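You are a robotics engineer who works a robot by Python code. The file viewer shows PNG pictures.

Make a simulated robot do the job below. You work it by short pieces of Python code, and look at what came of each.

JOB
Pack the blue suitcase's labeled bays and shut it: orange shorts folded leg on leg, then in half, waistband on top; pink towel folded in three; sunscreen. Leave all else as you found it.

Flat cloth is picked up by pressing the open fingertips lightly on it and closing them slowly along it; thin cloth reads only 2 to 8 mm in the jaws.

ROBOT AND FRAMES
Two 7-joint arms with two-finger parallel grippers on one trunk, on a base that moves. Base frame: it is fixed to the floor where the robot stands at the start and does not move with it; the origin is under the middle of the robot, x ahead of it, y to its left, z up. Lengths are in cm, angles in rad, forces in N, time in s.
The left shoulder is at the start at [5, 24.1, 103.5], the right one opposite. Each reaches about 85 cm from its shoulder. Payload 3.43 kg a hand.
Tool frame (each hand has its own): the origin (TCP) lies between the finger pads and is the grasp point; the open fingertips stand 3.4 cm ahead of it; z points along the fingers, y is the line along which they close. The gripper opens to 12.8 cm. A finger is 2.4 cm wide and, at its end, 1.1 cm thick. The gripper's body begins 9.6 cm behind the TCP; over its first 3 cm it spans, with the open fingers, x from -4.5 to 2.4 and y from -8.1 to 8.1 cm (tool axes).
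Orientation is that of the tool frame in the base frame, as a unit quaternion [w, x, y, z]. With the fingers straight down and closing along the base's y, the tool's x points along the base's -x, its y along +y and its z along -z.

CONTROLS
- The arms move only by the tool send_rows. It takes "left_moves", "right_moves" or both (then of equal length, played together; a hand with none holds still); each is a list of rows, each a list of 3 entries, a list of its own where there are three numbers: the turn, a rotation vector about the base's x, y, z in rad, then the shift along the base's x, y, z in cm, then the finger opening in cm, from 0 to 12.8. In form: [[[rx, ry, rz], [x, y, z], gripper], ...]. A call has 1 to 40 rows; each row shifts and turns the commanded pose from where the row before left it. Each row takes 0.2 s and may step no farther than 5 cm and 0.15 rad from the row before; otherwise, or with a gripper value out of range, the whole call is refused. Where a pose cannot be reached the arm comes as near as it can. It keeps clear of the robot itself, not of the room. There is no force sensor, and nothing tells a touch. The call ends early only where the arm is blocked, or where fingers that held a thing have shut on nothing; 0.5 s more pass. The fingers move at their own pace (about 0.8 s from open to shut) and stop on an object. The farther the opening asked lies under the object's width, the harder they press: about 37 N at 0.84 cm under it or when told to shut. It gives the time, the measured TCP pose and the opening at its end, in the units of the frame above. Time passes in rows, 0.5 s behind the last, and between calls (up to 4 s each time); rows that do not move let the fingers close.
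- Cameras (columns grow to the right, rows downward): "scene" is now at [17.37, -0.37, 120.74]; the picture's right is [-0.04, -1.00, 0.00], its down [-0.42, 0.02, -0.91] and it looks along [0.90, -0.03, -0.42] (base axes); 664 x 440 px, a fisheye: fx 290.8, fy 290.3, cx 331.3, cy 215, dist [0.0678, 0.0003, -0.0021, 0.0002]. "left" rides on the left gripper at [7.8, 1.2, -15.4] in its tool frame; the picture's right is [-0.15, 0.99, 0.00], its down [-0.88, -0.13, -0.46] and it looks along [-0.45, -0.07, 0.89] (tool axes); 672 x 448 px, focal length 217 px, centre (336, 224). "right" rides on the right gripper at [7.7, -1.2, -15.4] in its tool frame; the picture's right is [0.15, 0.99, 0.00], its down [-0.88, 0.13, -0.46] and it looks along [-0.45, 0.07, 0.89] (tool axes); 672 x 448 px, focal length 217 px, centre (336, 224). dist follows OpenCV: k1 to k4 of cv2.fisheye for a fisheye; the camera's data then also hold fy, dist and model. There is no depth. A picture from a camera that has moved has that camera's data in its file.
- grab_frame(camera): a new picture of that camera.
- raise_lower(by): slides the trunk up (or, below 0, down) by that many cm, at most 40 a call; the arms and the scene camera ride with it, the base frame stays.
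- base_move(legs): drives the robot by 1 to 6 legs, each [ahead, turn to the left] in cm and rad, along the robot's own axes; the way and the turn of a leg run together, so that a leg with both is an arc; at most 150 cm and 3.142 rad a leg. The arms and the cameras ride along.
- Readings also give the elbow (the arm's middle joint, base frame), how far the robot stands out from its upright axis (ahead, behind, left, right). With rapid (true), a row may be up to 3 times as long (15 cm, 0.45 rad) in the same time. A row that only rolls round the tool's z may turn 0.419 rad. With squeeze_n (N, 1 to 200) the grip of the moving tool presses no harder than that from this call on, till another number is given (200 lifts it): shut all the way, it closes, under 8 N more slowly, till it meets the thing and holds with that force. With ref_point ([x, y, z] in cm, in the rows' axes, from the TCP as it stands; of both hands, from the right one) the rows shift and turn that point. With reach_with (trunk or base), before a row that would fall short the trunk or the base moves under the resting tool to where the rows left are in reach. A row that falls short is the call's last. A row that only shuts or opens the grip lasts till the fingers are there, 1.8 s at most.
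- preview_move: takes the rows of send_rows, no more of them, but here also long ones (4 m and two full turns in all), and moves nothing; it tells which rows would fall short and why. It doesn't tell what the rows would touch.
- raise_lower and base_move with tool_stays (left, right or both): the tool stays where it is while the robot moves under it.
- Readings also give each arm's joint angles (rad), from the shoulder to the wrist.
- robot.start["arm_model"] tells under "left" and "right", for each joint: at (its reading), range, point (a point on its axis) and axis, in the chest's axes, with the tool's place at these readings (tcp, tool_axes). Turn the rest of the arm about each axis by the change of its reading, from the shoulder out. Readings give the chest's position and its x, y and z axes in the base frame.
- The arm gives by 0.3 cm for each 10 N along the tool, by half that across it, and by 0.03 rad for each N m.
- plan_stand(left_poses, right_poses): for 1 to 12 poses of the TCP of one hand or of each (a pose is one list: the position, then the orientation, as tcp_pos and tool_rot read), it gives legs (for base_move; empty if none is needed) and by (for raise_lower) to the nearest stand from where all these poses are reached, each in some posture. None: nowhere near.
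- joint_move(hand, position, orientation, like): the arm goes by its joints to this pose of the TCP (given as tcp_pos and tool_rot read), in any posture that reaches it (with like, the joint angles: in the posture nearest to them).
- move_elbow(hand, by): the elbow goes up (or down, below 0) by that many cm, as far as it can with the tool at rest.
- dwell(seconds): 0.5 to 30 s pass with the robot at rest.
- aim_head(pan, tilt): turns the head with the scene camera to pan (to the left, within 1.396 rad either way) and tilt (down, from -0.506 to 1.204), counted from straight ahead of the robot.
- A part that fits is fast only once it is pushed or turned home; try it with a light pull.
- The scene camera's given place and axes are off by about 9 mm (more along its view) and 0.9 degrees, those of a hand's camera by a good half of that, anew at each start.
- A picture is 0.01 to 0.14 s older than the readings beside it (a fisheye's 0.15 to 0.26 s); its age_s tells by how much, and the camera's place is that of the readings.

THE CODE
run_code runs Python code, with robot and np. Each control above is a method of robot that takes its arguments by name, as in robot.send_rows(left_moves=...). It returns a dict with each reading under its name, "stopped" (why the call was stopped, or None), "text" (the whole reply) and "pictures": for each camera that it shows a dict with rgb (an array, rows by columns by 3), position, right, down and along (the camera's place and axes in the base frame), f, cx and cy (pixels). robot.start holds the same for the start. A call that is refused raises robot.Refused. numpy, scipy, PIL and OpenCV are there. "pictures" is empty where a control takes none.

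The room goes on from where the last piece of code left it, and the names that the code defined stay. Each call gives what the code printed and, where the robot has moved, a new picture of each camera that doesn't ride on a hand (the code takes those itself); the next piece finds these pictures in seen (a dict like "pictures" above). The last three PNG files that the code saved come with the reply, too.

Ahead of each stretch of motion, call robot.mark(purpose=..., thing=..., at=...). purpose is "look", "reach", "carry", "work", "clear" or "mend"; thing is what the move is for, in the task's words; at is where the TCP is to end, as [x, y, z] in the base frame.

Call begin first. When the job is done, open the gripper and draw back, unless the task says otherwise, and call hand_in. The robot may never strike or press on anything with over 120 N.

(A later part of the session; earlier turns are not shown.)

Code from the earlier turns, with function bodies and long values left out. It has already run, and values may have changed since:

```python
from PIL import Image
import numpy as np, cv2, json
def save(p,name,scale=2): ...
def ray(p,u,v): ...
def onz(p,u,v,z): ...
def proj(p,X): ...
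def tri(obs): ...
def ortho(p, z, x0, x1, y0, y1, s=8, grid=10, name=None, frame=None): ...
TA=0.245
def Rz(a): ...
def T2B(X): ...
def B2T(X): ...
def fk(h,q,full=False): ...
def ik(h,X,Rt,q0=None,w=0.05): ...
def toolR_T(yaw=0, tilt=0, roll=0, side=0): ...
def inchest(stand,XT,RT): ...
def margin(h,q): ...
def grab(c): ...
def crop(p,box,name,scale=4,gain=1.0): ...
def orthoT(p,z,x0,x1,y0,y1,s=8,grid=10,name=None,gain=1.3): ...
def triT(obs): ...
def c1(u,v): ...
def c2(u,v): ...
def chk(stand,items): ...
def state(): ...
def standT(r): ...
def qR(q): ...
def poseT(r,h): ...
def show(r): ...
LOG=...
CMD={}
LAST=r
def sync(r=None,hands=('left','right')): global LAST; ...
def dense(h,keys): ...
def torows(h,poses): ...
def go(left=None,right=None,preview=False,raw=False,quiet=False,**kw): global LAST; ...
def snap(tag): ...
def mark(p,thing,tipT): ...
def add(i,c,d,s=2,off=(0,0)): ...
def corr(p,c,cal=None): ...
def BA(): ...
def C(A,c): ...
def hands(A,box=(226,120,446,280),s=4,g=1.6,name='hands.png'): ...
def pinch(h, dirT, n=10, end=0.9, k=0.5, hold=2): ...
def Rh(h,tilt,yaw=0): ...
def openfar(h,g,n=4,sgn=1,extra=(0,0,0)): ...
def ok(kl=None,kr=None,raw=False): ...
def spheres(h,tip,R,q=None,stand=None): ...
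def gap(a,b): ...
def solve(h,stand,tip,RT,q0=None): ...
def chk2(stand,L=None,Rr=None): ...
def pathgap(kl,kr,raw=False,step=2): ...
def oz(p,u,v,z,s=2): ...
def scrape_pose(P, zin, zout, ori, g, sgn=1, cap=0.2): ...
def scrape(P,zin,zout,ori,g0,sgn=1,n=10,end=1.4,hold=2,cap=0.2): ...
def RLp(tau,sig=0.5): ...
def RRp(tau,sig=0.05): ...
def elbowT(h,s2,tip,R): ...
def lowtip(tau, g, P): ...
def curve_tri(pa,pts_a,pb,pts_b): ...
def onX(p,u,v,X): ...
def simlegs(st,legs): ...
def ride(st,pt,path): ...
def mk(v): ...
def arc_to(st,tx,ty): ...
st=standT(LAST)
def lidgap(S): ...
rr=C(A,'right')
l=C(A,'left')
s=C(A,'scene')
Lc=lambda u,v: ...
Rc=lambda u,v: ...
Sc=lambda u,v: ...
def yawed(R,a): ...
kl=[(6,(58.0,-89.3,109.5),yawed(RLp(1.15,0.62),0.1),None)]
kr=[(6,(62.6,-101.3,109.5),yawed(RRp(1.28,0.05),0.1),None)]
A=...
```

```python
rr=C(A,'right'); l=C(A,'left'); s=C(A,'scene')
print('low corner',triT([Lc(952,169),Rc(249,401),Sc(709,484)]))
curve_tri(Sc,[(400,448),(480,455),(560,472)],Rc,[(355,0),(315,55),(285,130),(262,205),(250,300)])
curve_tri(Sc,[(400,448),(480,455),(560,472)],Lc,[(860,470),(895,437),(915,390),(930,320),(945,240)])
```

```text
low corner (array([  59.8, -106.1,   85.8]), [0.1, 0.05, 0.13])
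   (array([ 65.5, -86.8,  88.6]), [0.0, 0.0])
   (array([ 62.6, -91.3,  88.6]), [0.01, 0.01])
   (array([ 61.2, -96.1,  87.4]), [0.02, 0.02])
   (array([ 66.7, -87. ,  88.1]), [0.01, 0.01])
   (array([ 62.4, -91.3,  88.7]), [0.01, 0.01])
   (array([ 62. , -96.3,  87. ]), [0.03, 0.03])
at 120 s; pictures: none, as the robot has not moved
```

```python
r=robot.move_elbow(hand='right',by=6); sync(r); show(r)
def lidnow():
    st=standT(LAST); return lidgap(spheres('right',*CMD['right'],np.array(LAST['right_joint angles']),st))
print('lid',lidnow())
kl=[(4,(55.5,-90.0,105.0),yawed(RLp(1.05,0.62),0.15),None),(9,(51.0,-89.3,100.5),yawed(RLp(0.9,0.62),0.1),None)]
kr=[(4,(62.2,-101,104.8),yawed(RRp(1.15,0.05),0.12),None),(9,(55.5,-101.2,100.2),yawed(RRp(0.9,0.05),0.05),None)]
if lidnow()>4 and pathgap(kl,kr)>0.8 and ok(kl,kr):
    r=go(kl,kr); print('lid',lidnow())
    A=snap('down3'); crop(A['left'],(0,0,672,330),'b.png',2,1.6); crop(A['right'],(0,0,672,330),'c.png',2,1.6); crop(A['scene'],(200,0,560,260),'a.png',4,1.7)
```

```text
t 121.5 stopped None stand [-20.678 -69.593  -0.177 103.62 ]
  left tcp [ 55.3  -87.59 110.7 ] tip [ 58.   -89.31 109.58] z [ 0.796 -0.507 -0.33 ] y [-0.405 -0.041 -0.914] w 1.19 q [ 1.91  0.02 -1.72  0.78 -1.87  0.6  -0.65] elb [ 17. -53. 114.]
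  right tcp [  59.29 -101.42  110.55] tip [  62.54 -101.26  109.57] z [ 0.957  0.048 -0.287] y [0.286 0.029 0.958] w 0.83 q [ 2.05  0.19 -2.42  0.67 -0.8   0.27 -1.49] elb [   7. -104.  116.]
lid 6.9
gaps [3.2, 3.2, 3.6, 3.3, 2.6, 2.6]
9 rows {'left_moves': (1.32, 0.032), 'right_moves': (1.99, 0.052)} every row is in reach
t 124.5 stopped None stand [-20.697 -69.588  -0.177 103.6  ]
  left tcp [ 48.59 -87.49 102.19] tip [ 50.94 -89.23 100.45] z [ 0.692 -0.511 -0.51 ] y [-0.623 -0.064 -0.78 ] w 1.19 q [ 1.89  0.16 -1.74  1.14 -1.9   0.74 -0.34] elb [ 18. -49. 113.]
  right tcp [  52.87 -101.26  102.31] tip [  55.54 -101.3   100.21] z [ 0.787 -0.013 -0.617] y [0.617 0.03  0.786] w 0.83 q [ 2.07  0.33 -2.2   0.93 -1.29  0.67 -1.15] elb [   5. -107.  117.]
  err left [-0.06  0.07 -0.05] [0.001 0.006 0.004]
  err right [ 0.04 -0.1   0.01] [-0.001 -0.005 -0.003]
lid 3.5
at 125 s; pictures: scene, b.png, c.png, a.png
```

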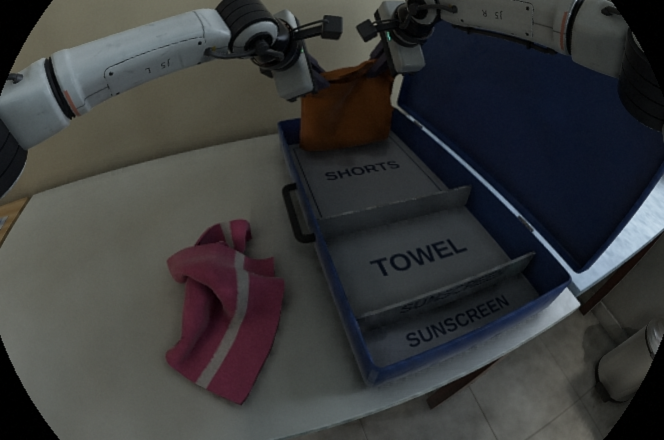

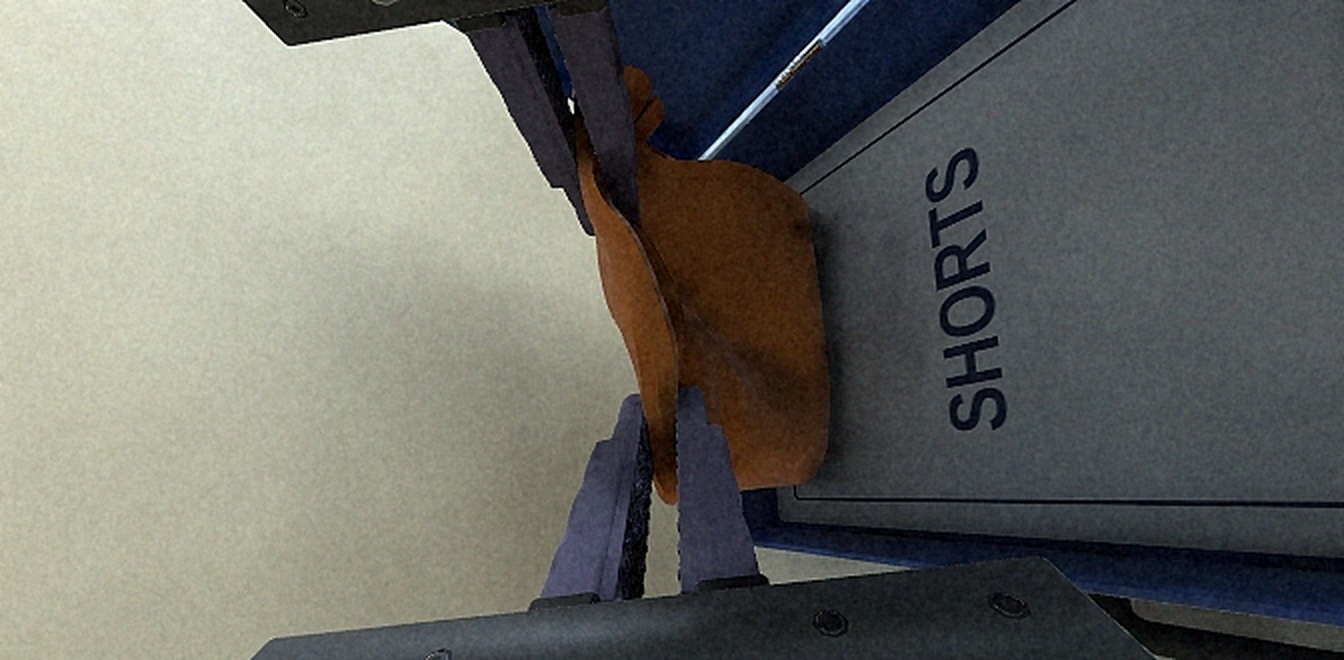

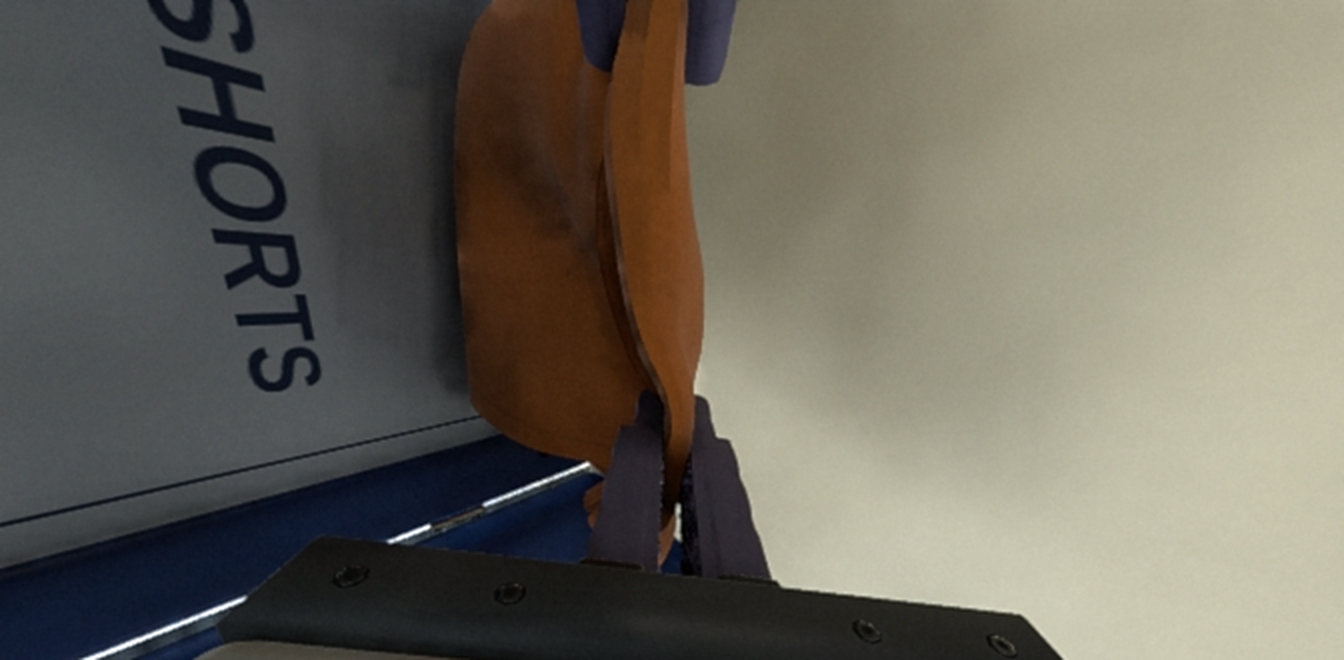

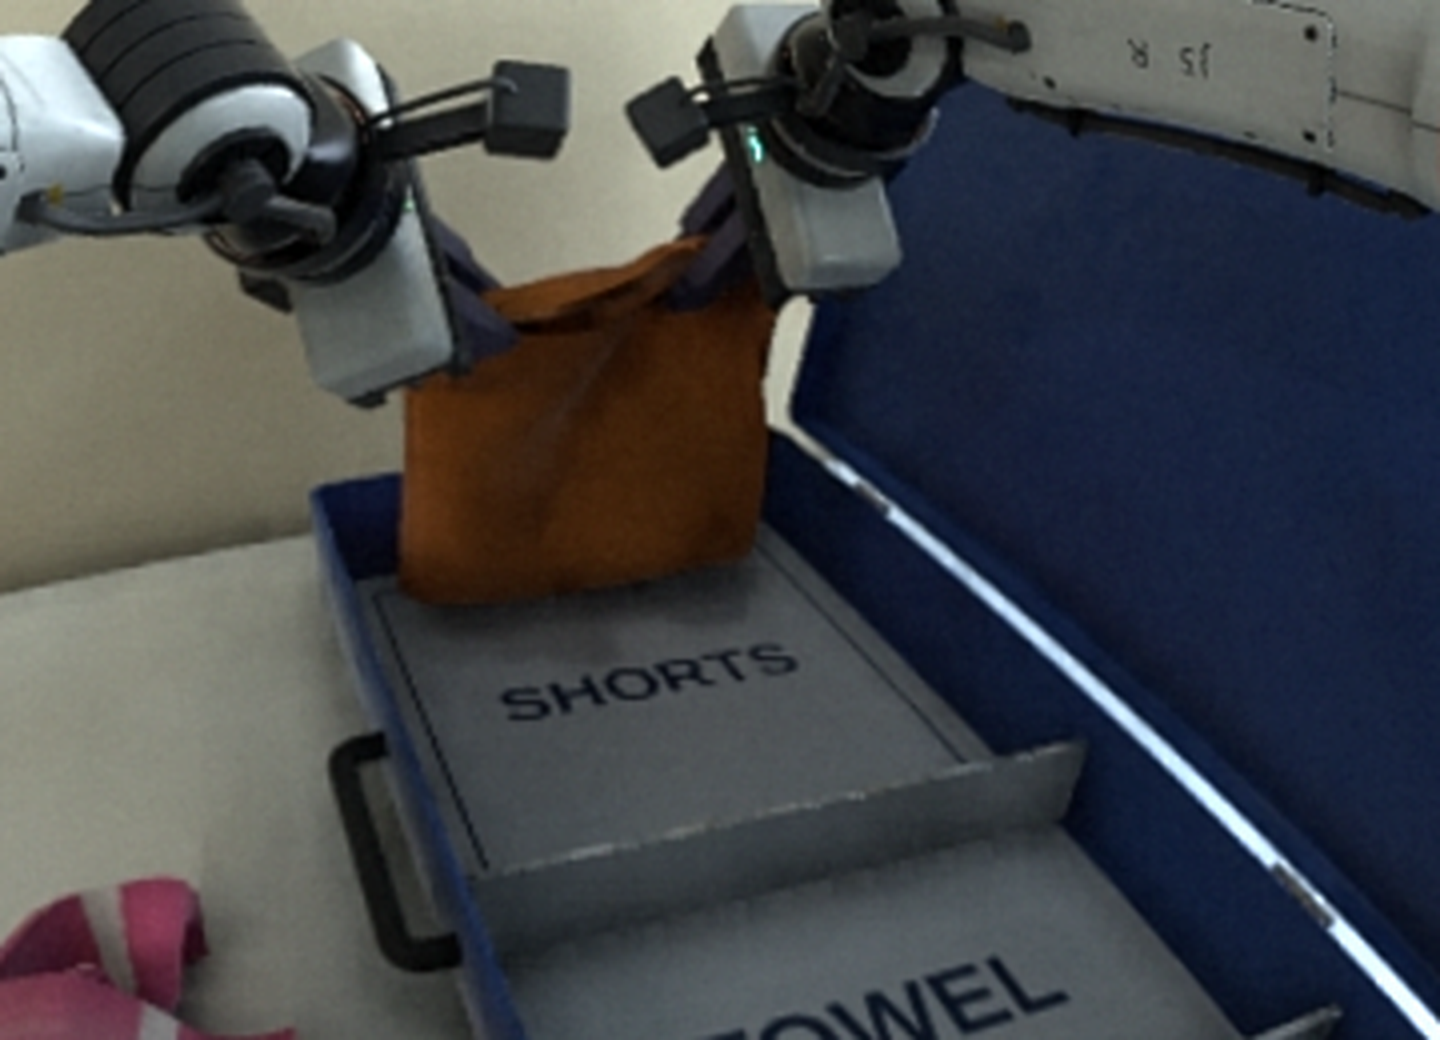

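```python
def segdist(p,a,b):
    t=np.clip((p-a)@(b-a)/((b-a)@(b-a)),0,1); return np.linalg.norm(p-(a+t*(b-a)))
WALLS=[((3,-81,87.7),(63.3,-81,87.7)),((3,-112.6,87.7),(63.3,-112.6,87.7)),((3.3,-81,87.7),(3.3,-112.6,87.7)),((63.2,-81,87.7),(63.2,-112.6,87.7)),((28.6,-81,85.9),(28.6,-112.6,85.9)),((10.6,-81,85.9),(10.6,-112.6,85.9))]
def boxpts(h,tip,R,g=0):
    X=np.array(tip)-3.4*R[:,2]; P=[]
    for z in (-9.6,-12.6,-16):
        for x in (-2.4,2.4):
            for y in np.linspace(-8.1,8.1,7): P.append((x,y,z))
        for y in (-2,2): P.append((-4.8,y,z))
    for z in np.linspace(3.4,-9.6,8):
        for x in (-1.2,1.2):
            for sy in (-1,1): P.append((x,sy*(g/2+(1.1 if z>0 else 2.2)),z))
    return [X+R@np.array(p) for p in P]
def casegap(h,tip,R,g=0):
    P=boxpts(h,tip,R,g); best=99
    for a,b in WALLS:
        a=np.array(a,float); b=np.array(b,float)
        for p in P:
            q=p.copy(); q[2]=max(q[2],a[2]); best=min(best,segdist(q,a,b))
    return round(best,1)
for tau,sig in [(0.45,0.6),(0.3,0.5),(0.25,0.45)]:
    print(tau,sig,casegap('left',(35.5,-88.6,83),RLp(tau,sig),1.3),casegap('left',(35.5,-88.6,83),RLp(tau,sig),6))
for tau in (0.7,0.55): print(tau,casegap('right',(36.3,-101.4,83),RRp(tau,0.03),1),casegap('right',(36.3,-101.4,83),RRp(tau,0.03),5))
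kl=[(5,(51.3,-90.3,94.5),RLp(0.72,0.58),None)]; kr=[(5,(53.8,-102.7,94.5),RRp(0.78,0.03),None)]
st=standT(LAST); q,_,_=solve('right',st,kr[0][1],kr[0][2]); print('lid then',lidgap(spheres('right',kr[0][1],kr[0][2],q,st)))
if pathgap(kl,kr)>0.8 and ok(kl,kr):
    r=go(kl,kr); print('lid',lidnow())
    r=robot.base_move(legs=[[-10,0]]); sync(r); show(r); print('lid',lidnow())
    A=snap('down3b'); crop(A['scene'],(200,0,560,260),'a.png',4,1.7)
```

```text
0.45 0.6 1.4 0.1
0.3 0.5 2.7 0.7
0.25 0.45 3.1 0.8
0.7 1.3 0.5
0.55 2.5 0.8
lid then 2.7
gaps [2.5, 2.2, 2.1, 2.1]
5 rows {'left_moves': (1.15, 0.039), 'right_moves': (1.15, 0.025)} every row is in reach
t 126.8 stopped None stand [-20.697 -69.588  -0.177 103.6  ]
  left tcp [ 49.36 -88.43  96.67] tip [ 51.24 -90.29  94.53] z [ 0.552 -0.546 -0.63 ] y [-0.752 -0.001 -0.659] w 1.19 q [ 1.76  0.09 -1.65  0.92 -1.63  0.77 -0.69] elb [ 19. -51. 109.]
  right tcp [  51.38 -102.62   96.95] tip [  53.78 -102.73   94.54] z [ 0.705 -0.033 -0.709] y [0.709 0.002 0.705] w 0.83 q [ 2.02  0.34 -2.2   0.94 -1.27  0.74 -1.16] elb [   5. -108.  115.]
  err left [-0.06  0.01  0.03] [0.001 0.001 0.002]
  err right [-0.02 -0.03  0.04] [-0.003 -0.003 -0.001]
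lid 2.7
t 128.5 stopped None stand [-30.709 -67.786  -0.175 103.6  ]
  left tcp [ 39.41 -86.5   96.7 ] tip [ 41.28 -88.35  94.55] z [ 0.552 -0.545 -0.631] y [-0.753 -0.    -0.658] w 1.19 q [ 1.76  0.09 -1.65  0.92 -1.63  0.77 -0.69] elb [  9. -49. 109.]
  right tcp [  41.46 -100.68   96.94] tip [  43.85 -100.79   94.53] z [ 0.704 -0.031 -0.71 ] y [0.71  0.002 0.704] w 0.83 q [ 2.02  0.34 -2.2   0.93 -1.27  0.74 -1.16] elb [  -5. -106.  115.]
lid 6.0
at 129 s; pictures: scene, a.png
```

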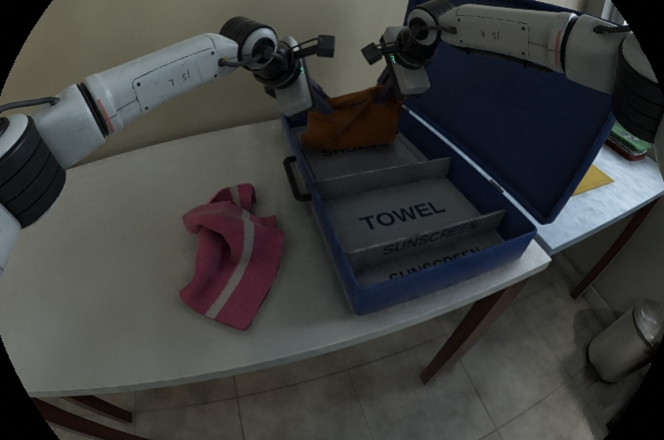

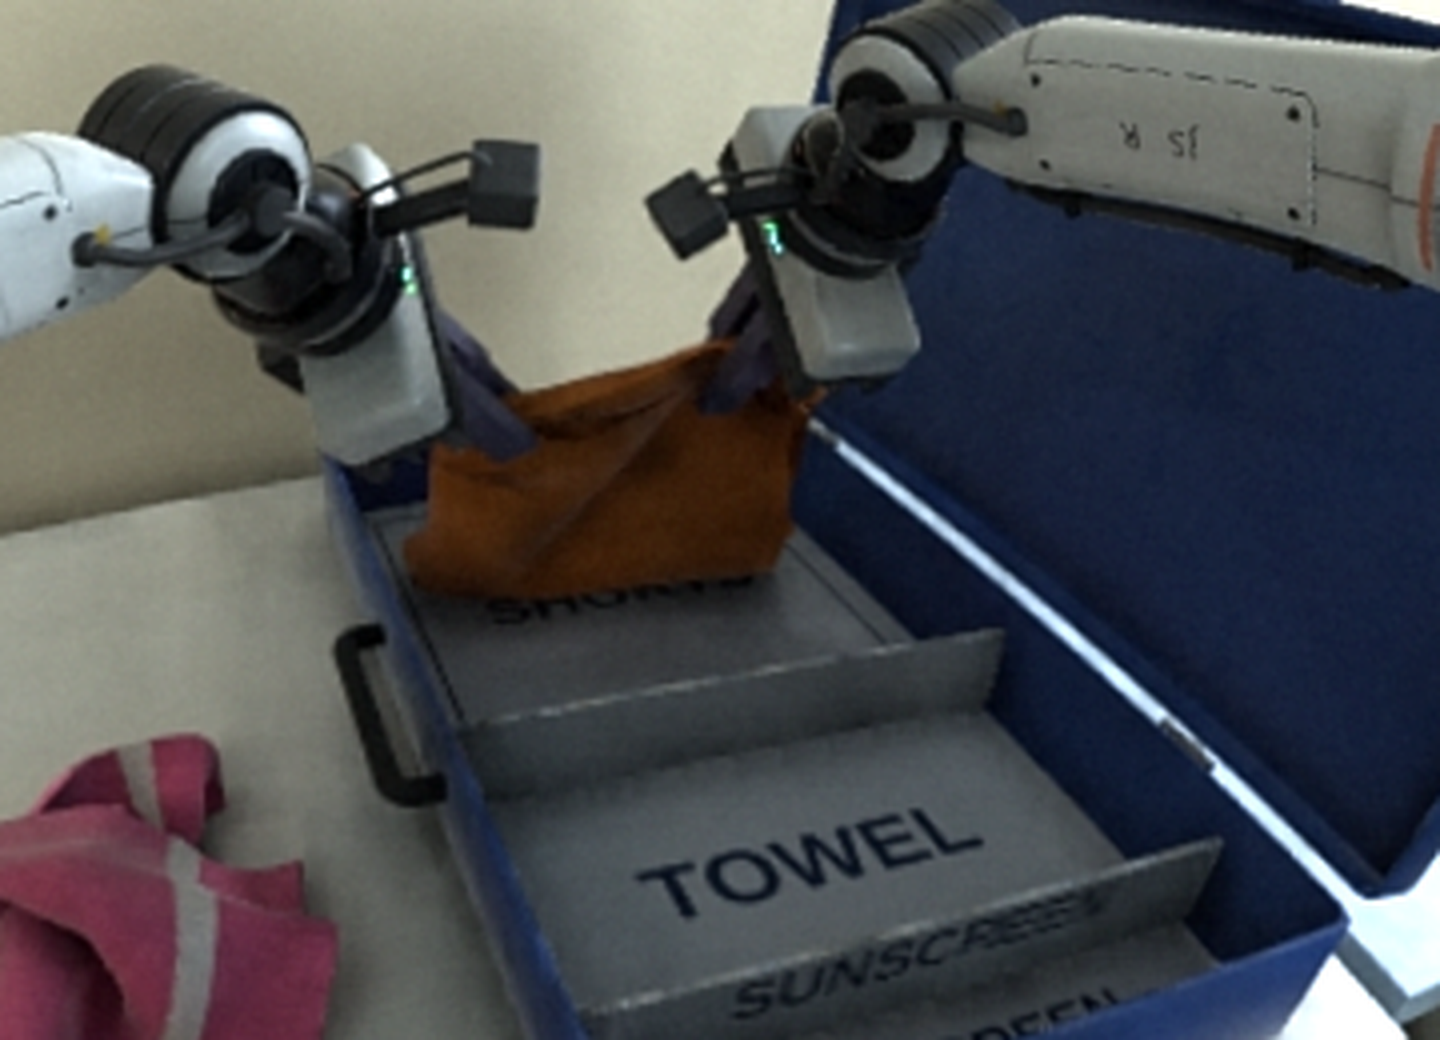

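```python
kl=[(5,(37.5,-88.7,88),RLp(0.48,0.55),None),(9,(35.6,-88.8,83.3),RLp(0.32,0.5),None)]
kr=[(5,(39.2,-101.4,88),RRp(0.66,0.03),None),(9,(36.8,-101.6,83.3),RRp(0.58,0.03),None)]
st=standT(LAST); q,_,_=solve('right',st,kr[-1][1],kr[-1][2]); lg=lidgap(spheres('right',kr[-1][1],kr[-1][2],q,st)); print('lid then',lg)
if lg>1.5 and pathgap(kl,kr)>0.8 and ok(kl,kr):
    r=go(kl,kr); print('lid',lidnow())
    A=snap('down3c'); crop(A['left'],(0,0,672,330),'b.png',2,1.6); crop(A['right'],(0,0,672,330),'c.png',2,1.6); crop(A['scene'],(200,0,560,260),'a.png',4,1.7)
```

```text
lid then 3.8
gaps [2.0, 1.9, 1.9, 1.8, 1.9, 1.9]
9 rows {'left_moves': (1.5, 0.048), 'right_moves': (1.67, 0.024)} every row is in reach
t 131.1 stopped None stand [-30.777 -67.769  -0.175 103.61 ]
  left tcp [ 34.58 -87.21  86.12] tip [ 35.51 -88.86  83.3 ] z [ 0.274 -0.486 -0.83 ] y [-0.949  0.001 -0.315] w 1.19 q [ 1.62 -0.03 -1.6   0.71 -1.43  1.   -0.77] elb [  8. -53. 105.]
  right tcp [  34.88 -101.47   86.23] tip [  36.75 -101.58   83.39] z [ 0.549 -0.031 -0.835] y [ 0.836 -0.002  0.549] w 0.83 q [ 1.93  0.48 -2.17  1.19 -1.43  0.81 -1.02] elb [  -6. -110.  112.]
  err left [-0.09 -0.06 -0.  ] [-0.007 -0.    -0.004]
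  err right [-0.05  0.02  0.09] [ 0.    -0.002 -0.002]
lid 2.9
at 133 s; pictures: scene, b.png, c.png, a.png
```

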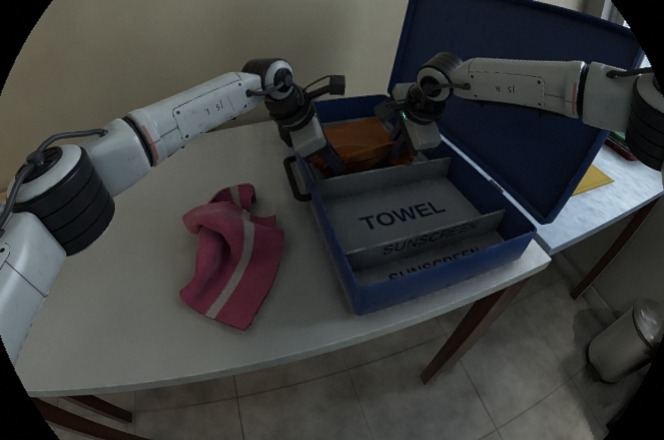

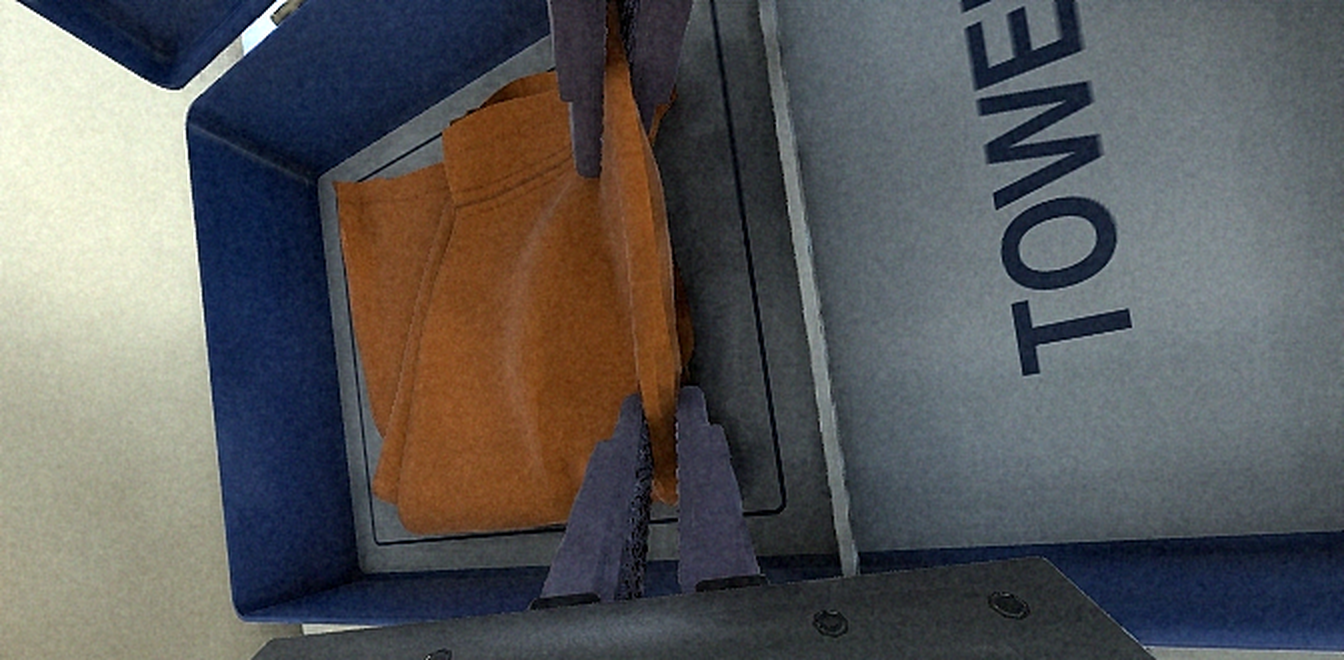

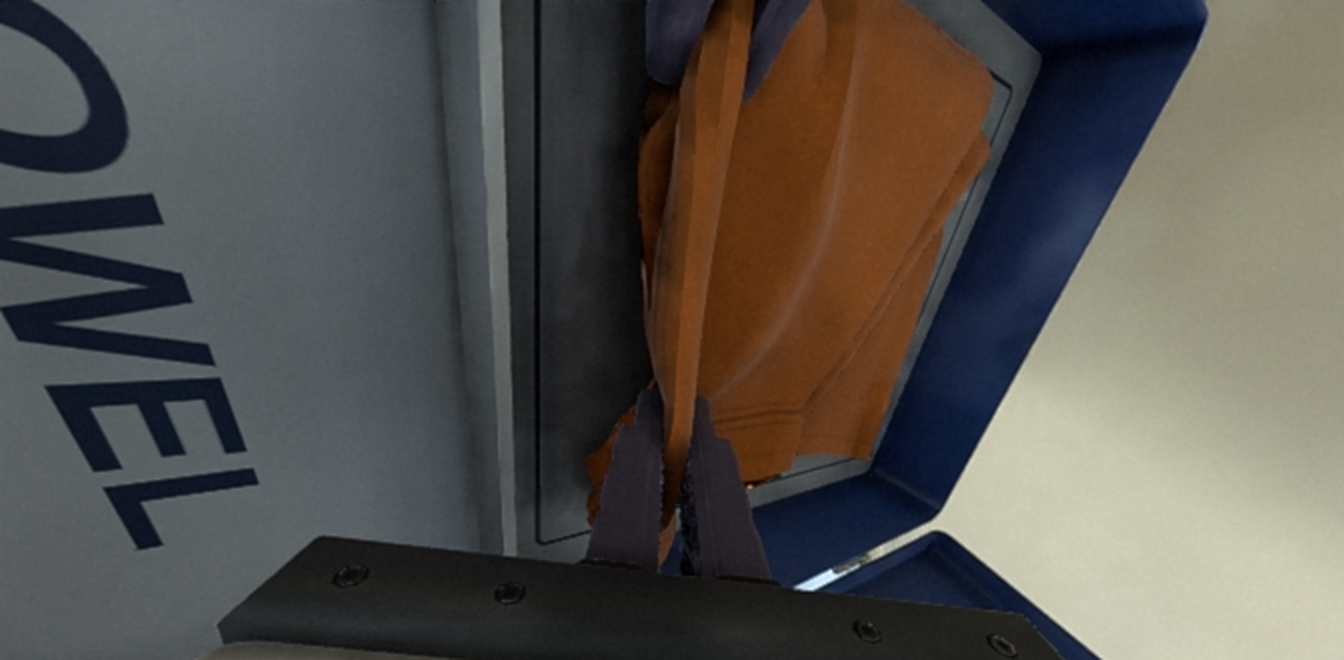

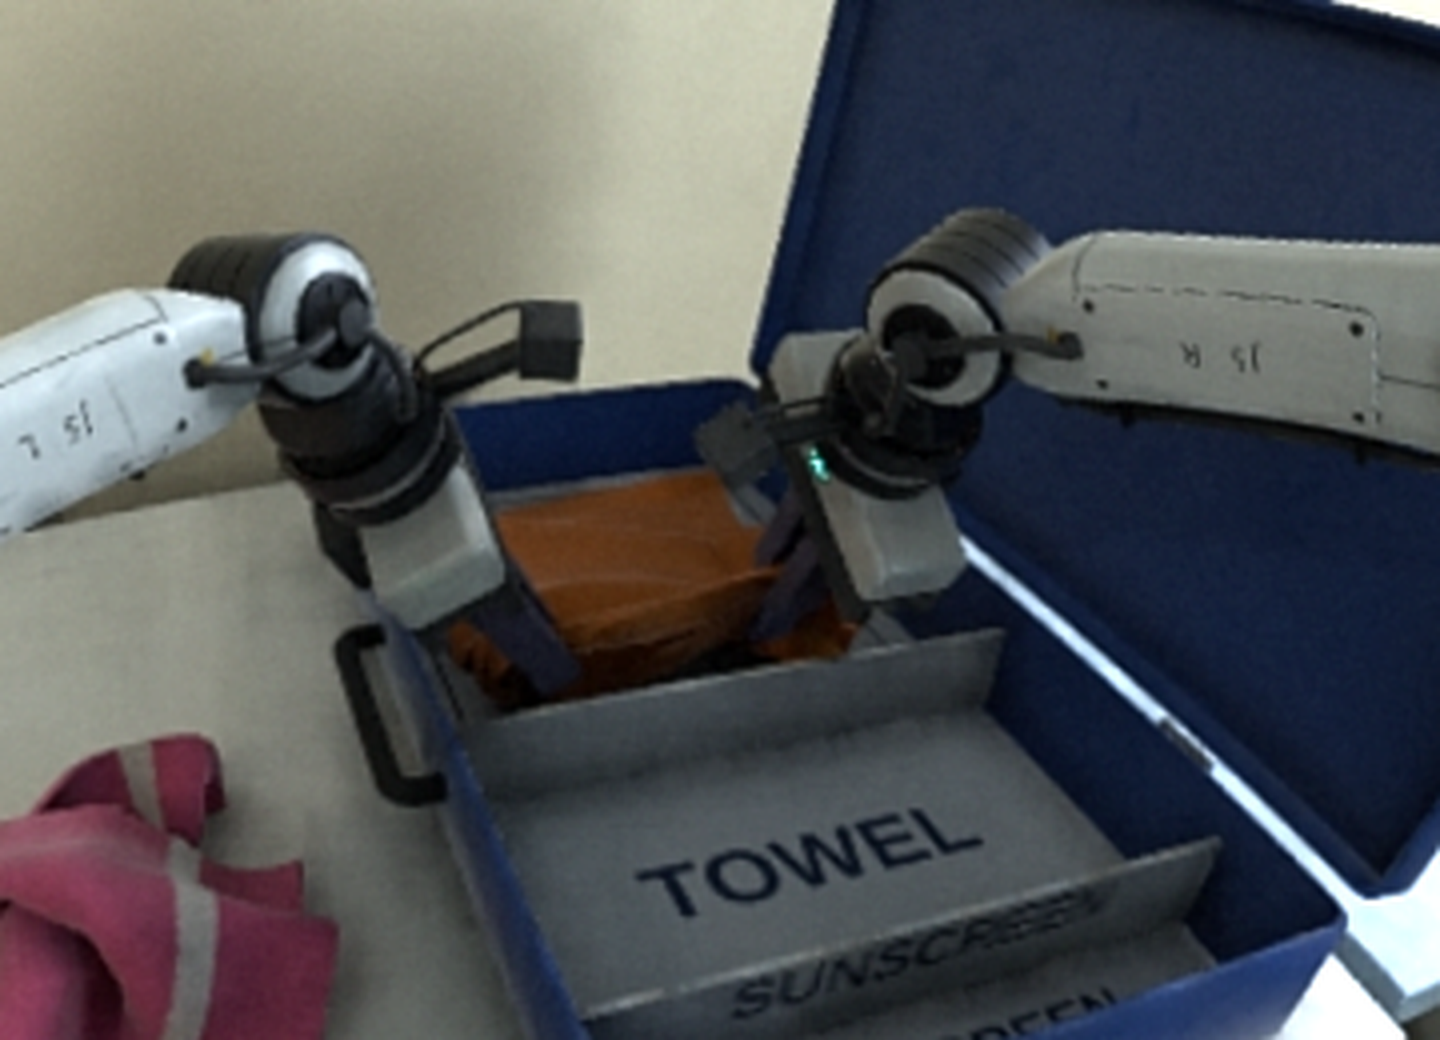

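```python
kl=[(3,(35.3,-88.8,83.5),None,3.6),(7,(32.8,-87.0,88.5),RLp(0.3,0.5),4.0),(11,(32,-83,96),RLp(0.3,0.5),None)]
kr=[(3,(36.8,-101.6,83.6),None,3.6),(7,(33.0,-101.3,88.5),RRp(0.45,0.05),4.0),(11,(32.5,-99,96),RRp(0.4,0.1),None)]
st=standT(LAST)
print([ (casegap('left',*p),) for p in dense('left',kl)][:8]); print([casegap('right',*p) for p in dense('right',kr)][:8])
lg=[lidgap(spheres('right',p[0],p[1],solve('right',st,p[0],p[1])[0],st)) for p in dense('right',kr)[::2]]; print(lg)
if min(lg)>1.5 and pathgap(kl,kr)>0.8 and ok(kl,kr):
    mark('clear','orange shorts',(32.5,-99,96))
    r=go(kl,kr); print('lid',lidnow())
    A=snap('rel3'); crop(A['left'],(0,0,672,330),'b.png',2,1.6); crop(A['right'],(0,0,672,330),'c.png',2,1.6); crop(A['scene'],(200,0,560,260),'a.png',4,1.7)
```

```text
[(np.float64(2.9),), (np.float64(2.3),), (np.float64(1.6),), (np.float64(1.4),), (np.float64(1.1),), (np.float64(1.8),), (np.float64(1.8),), (np.float64(3.0),)]
[np.float64(2.8), np.float64(2.3), np.float64(1.8), np.float64(1.6), np.float64(1.2), np.float64(2.0), np.float64(2.0), np.float64(3.2)]
[2.9, 2.9, 3.4, 4.1, 5.6, 7.7]
gaps [1.9, 1.7, 1.6, 2.0, 2.2, 2.5, 2.5]
11 rows {'left_moves': (2.45, 0.005), 'right_moves': (2.3, 0.033)} every row is in reach
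t 140.9 stopped None stand [-30.76  -67.783  -0.175 103.61 ]
  left tcp [ 31.22 -81.41  98.74] tip [ 32.11 -83.04  95.89] z [ 0.263 -0.477 -0.839] y [-0.955 -0.005 -0.297] w 4.0 q [ 1.84  0.2  -1.53  1.03 -1.37  1.21 -0.61] elb [  8. -46. 112.]
  right tcp [ 31.24 -98.66  99.02] tip [ 32.55 -99.    95.9 ] z [ 0.385 -0.1   -0.918] y [0.922 0.001 0.387] w 3.92 q [ 2.12  0.36 -2.06  1.03 -1.24  1.29 -1.14] elb [  -6. -106.  118.]
  err left [ 0.11 -0.04 -0.11] [ 0.001 -0.001  0.005]
  err right [ 0.05 -0.   -0.1 ] [-0.001  0.003  0.001]
lid 7.6
at 141 s; pictures: scene, b.png, c.png, a.png
```

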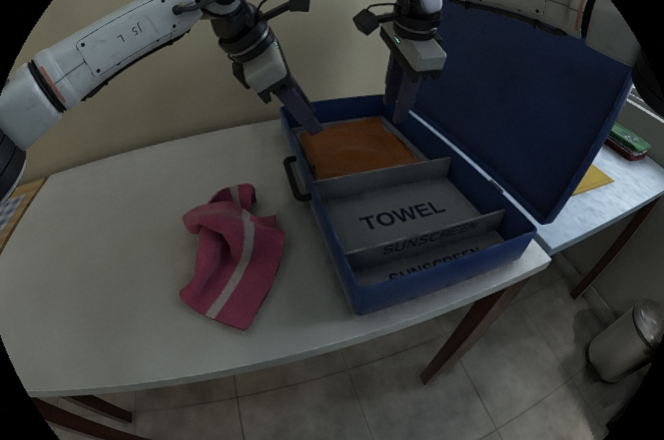

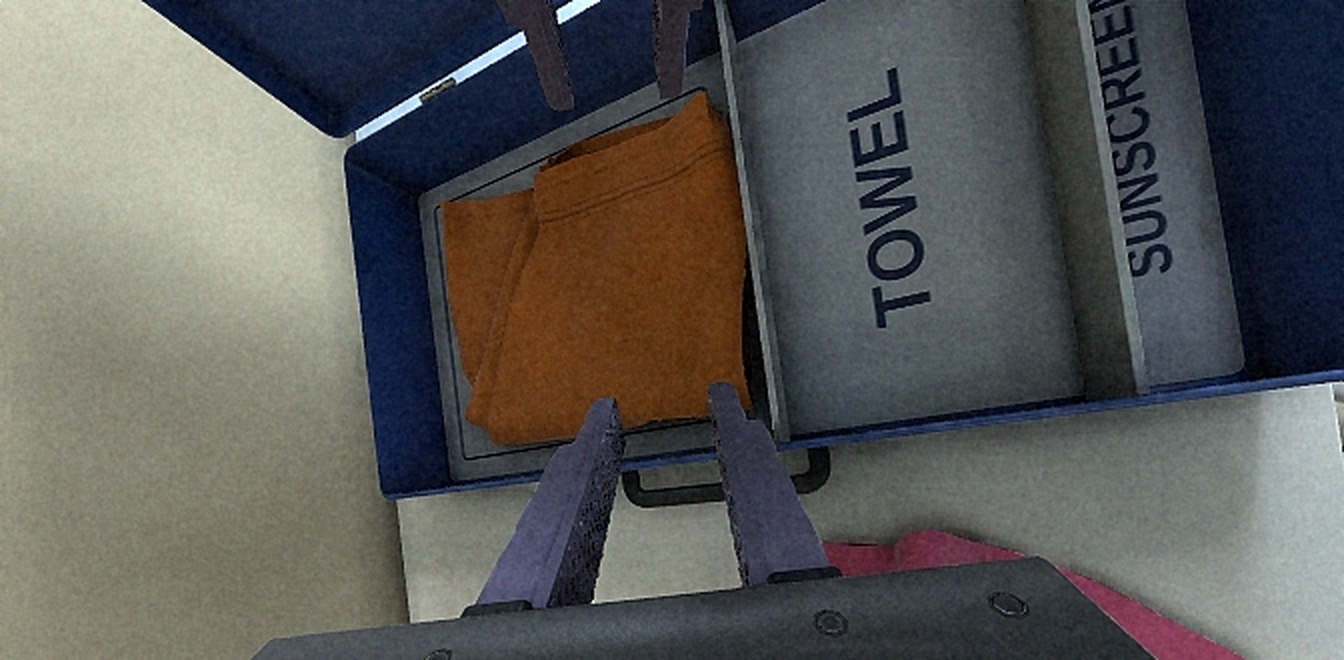

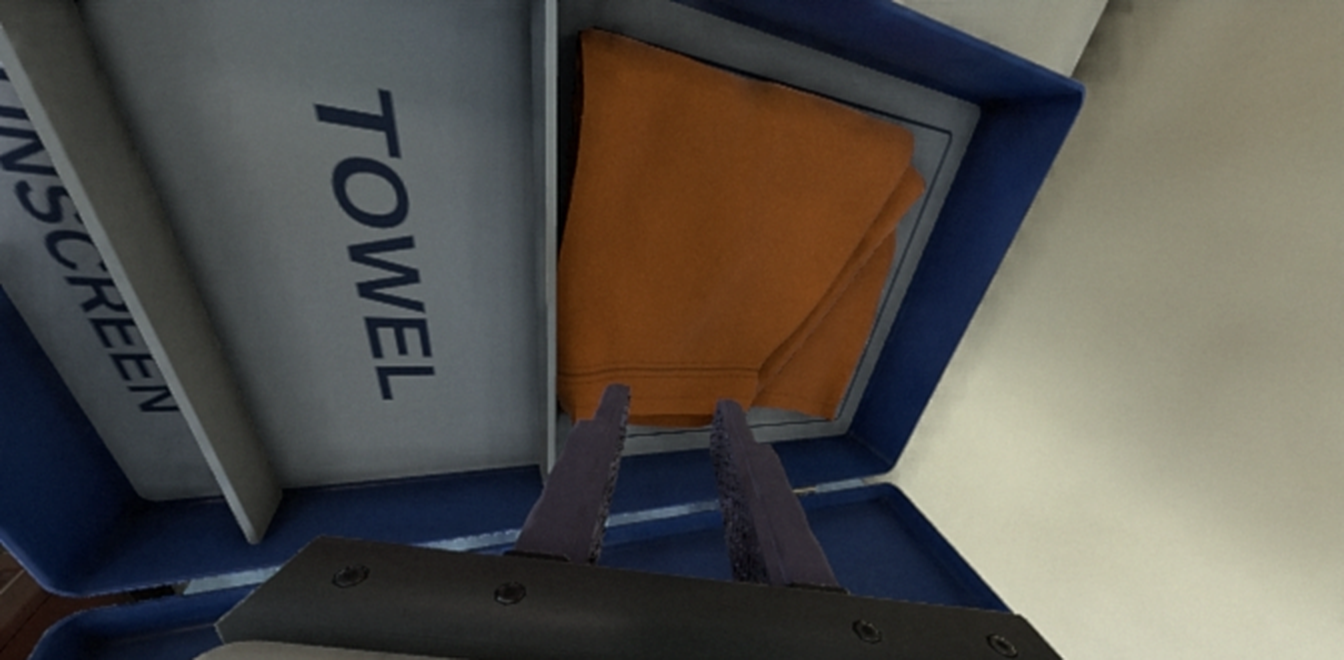

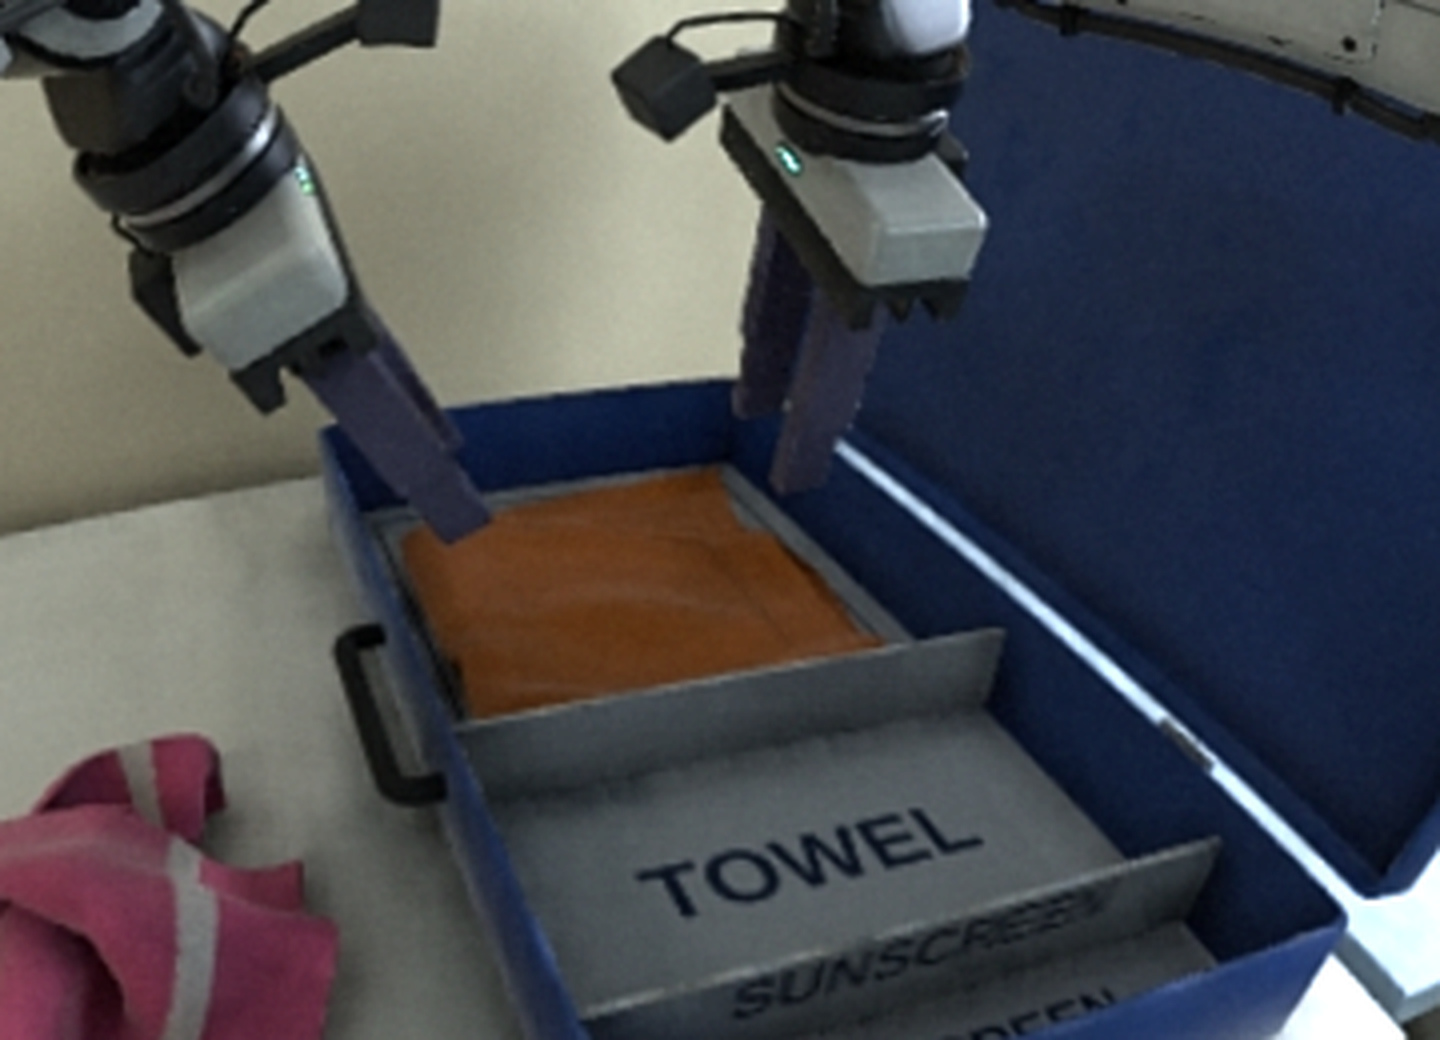

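```python
idx={l['tag']:i for i,l in enumerate(LOG)}
def view(i,c,center=(21,-66,83),half=20,px=600,gain=1.7):
    p=corr(LOG[i][c],c); ctr=T2B(center); d=ctr-p['position']; dist=np.linalg.norm(d); d/=dist
    up=Rz(TA)@np.array([1,0,0.6]); rt=np.cross(d,up); rt/=np.linalg.norm(rt); dn=np.cross(d,rt)
    g=np.linspace(-half,half,px); U,V=np.meshgrid(g,g)
    uv=np.nan_to_num(proj(p,ctr+U[...,None]*rt+V[...,None]*dn),nan=-9).astype(np.float32)
    im=cv2.remap(np.clip(p['rgb']*gain,0,255).astype(np.uint8),uv[...,0],uv[...,1],cv2.INTER_CUBIC)
    vp=dict(position=p['position'],right=rt,down=dn,along=d,f=dist*(px-1)/(2*half),cx=(px-1)/2,cy=(px-1)/2)
    return im,vp
VS=[(0,'left'),(2,'left'),(3,'right'),(idx['carry2'],'scene'),(idx['sweep1'],'scene'),(idx['mid1'],'right')]
ims=[view(*v) for v in VS]
Image.fromarray(np.vstack([np.hstack([i[0] for i in ims[:3]]),np.hstack([i[0] for i in ims[3:]])])).save('a.png')
print([B2T(i[1]['position']).round(0) for i in ims])
```

```text
[array([  5.,  10., 116.]), array([  9., -47., 115.]), array([  1., -43., 118.]), array([ -4., -74., 118.]), array([ -3., -29., 118.]), array([ 35., -38., 118.])]
at 141 s; pictures: a.png
```

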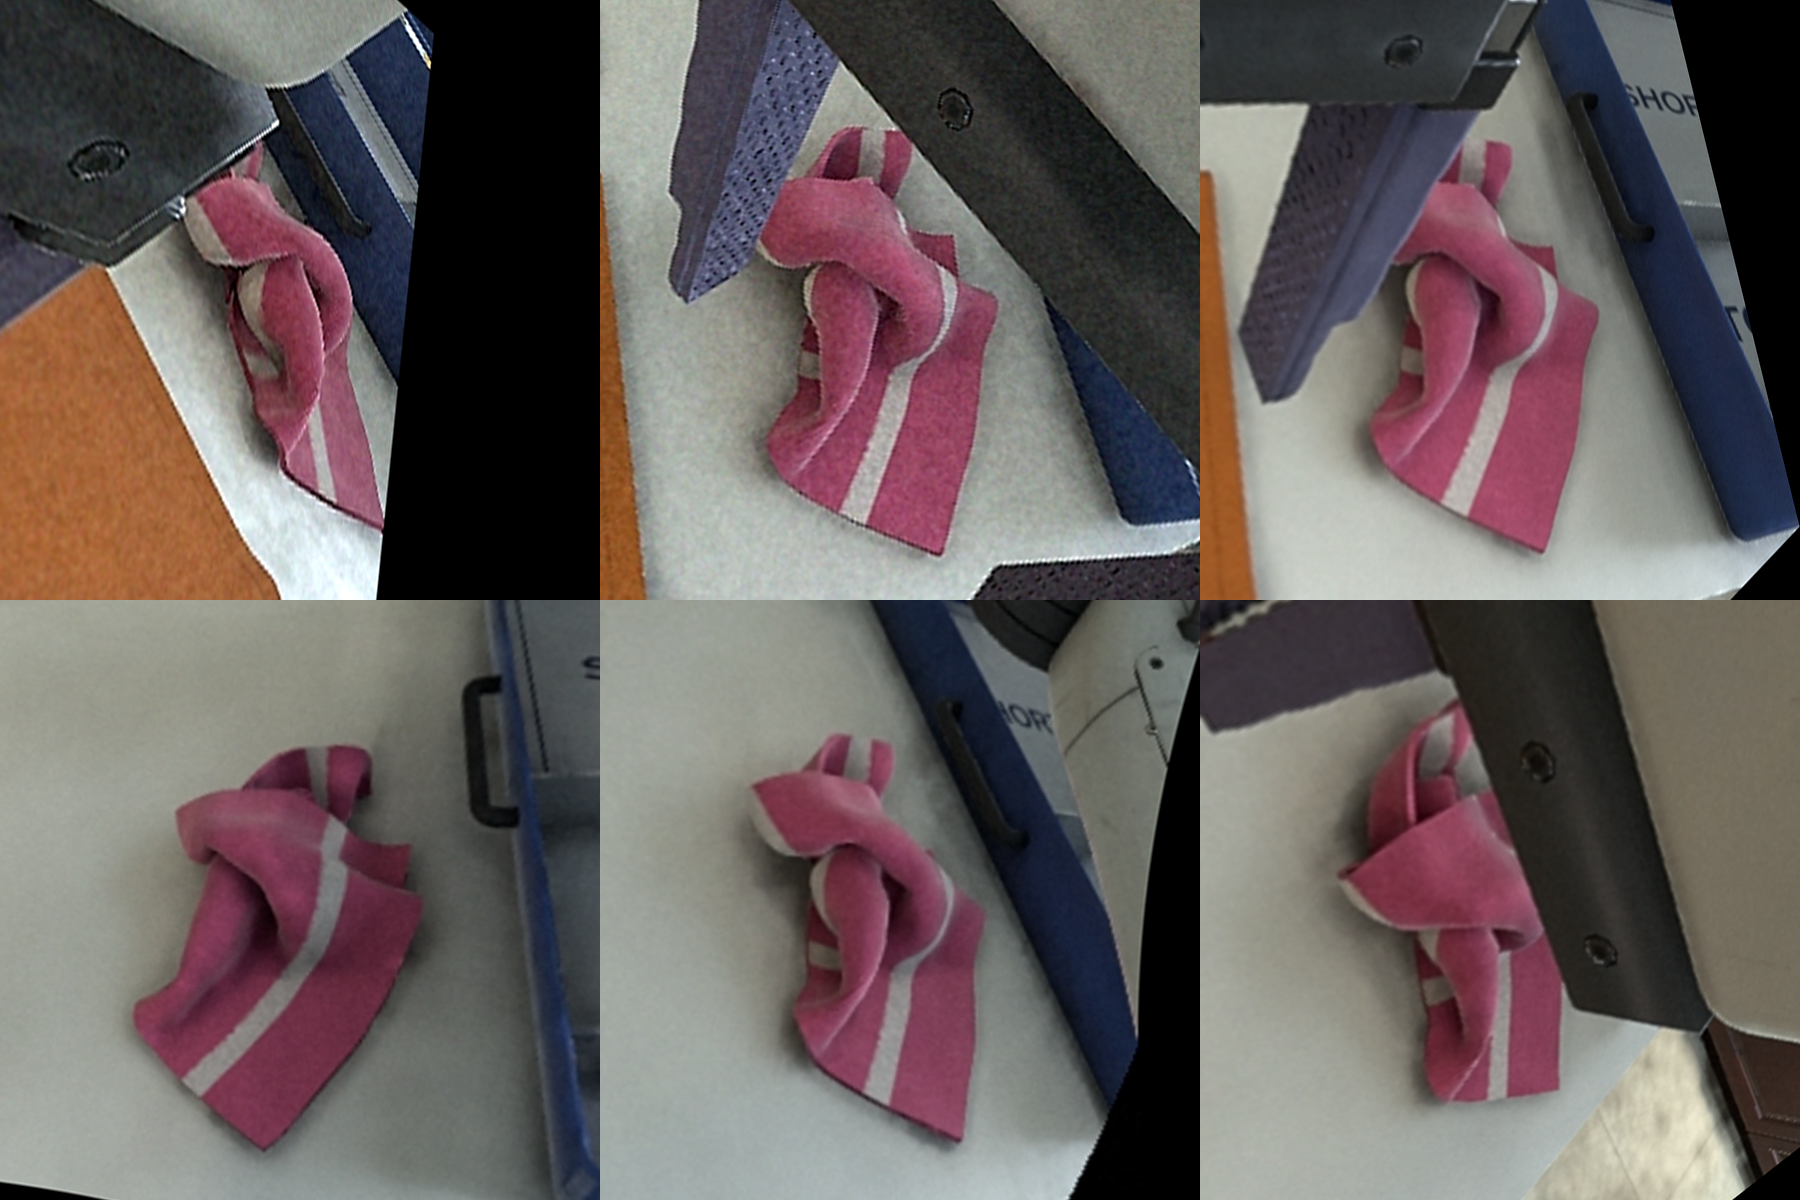

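```python
V=[i[1] for i in ims]; lc=corr(LOG[idx['carry2']]['left'],'left')
print('A',triT([(V[1],342,555),(V[2],342,553),(V[3],264,549),(V[4],361,542)]))
print('B',triT([(V[1],397,300),(V[2],397,305),(V[3],421,297),(V[4],385,312)]), triT([(V[3],421,297),(lc,1263/2,348/2)]))
print('C',triT([(V[1],355,235),(V[2],352,247),(V[3],411,245)]))
print('stripe at A side',triT([(V[1],255,519),(V[2],256,509),(V[3],192,488),(V[4],279,500)]))
print('top',triT([(V[3],177,207),(V[4],149,185),(V[5],139,277)]))
crop(LOG[idx['carry2']]['left'],(540,130,672,330),'a.png',5,1.6)
crop(A['scene'],(160,170,310,340),'b.png',6,1.9)
```

```text
A (array([  5.1, -65.2,  81.1]), [0.11, 0.12, 0.21, 0.07])
B (array([ 20.4, -73.9,  83.1]), [0.14, 0.06, 0.44, 0.26]) (array([ 26.5, -74. ,  75.4]), [0.07, 0.07])
C (array([ 26.7, -73.3,  81.3]), [0.08, 0.16, 0.16])
stripe at A side (array([  8.4, -60.3,  81. ]), [0.08, 0.06, 0.17, 0.09])
top (array([ 28.4, -56. ,  84.2]), [0.33, 0.14, 0.29])
at 141 s; pictures: a.png, b.png
```

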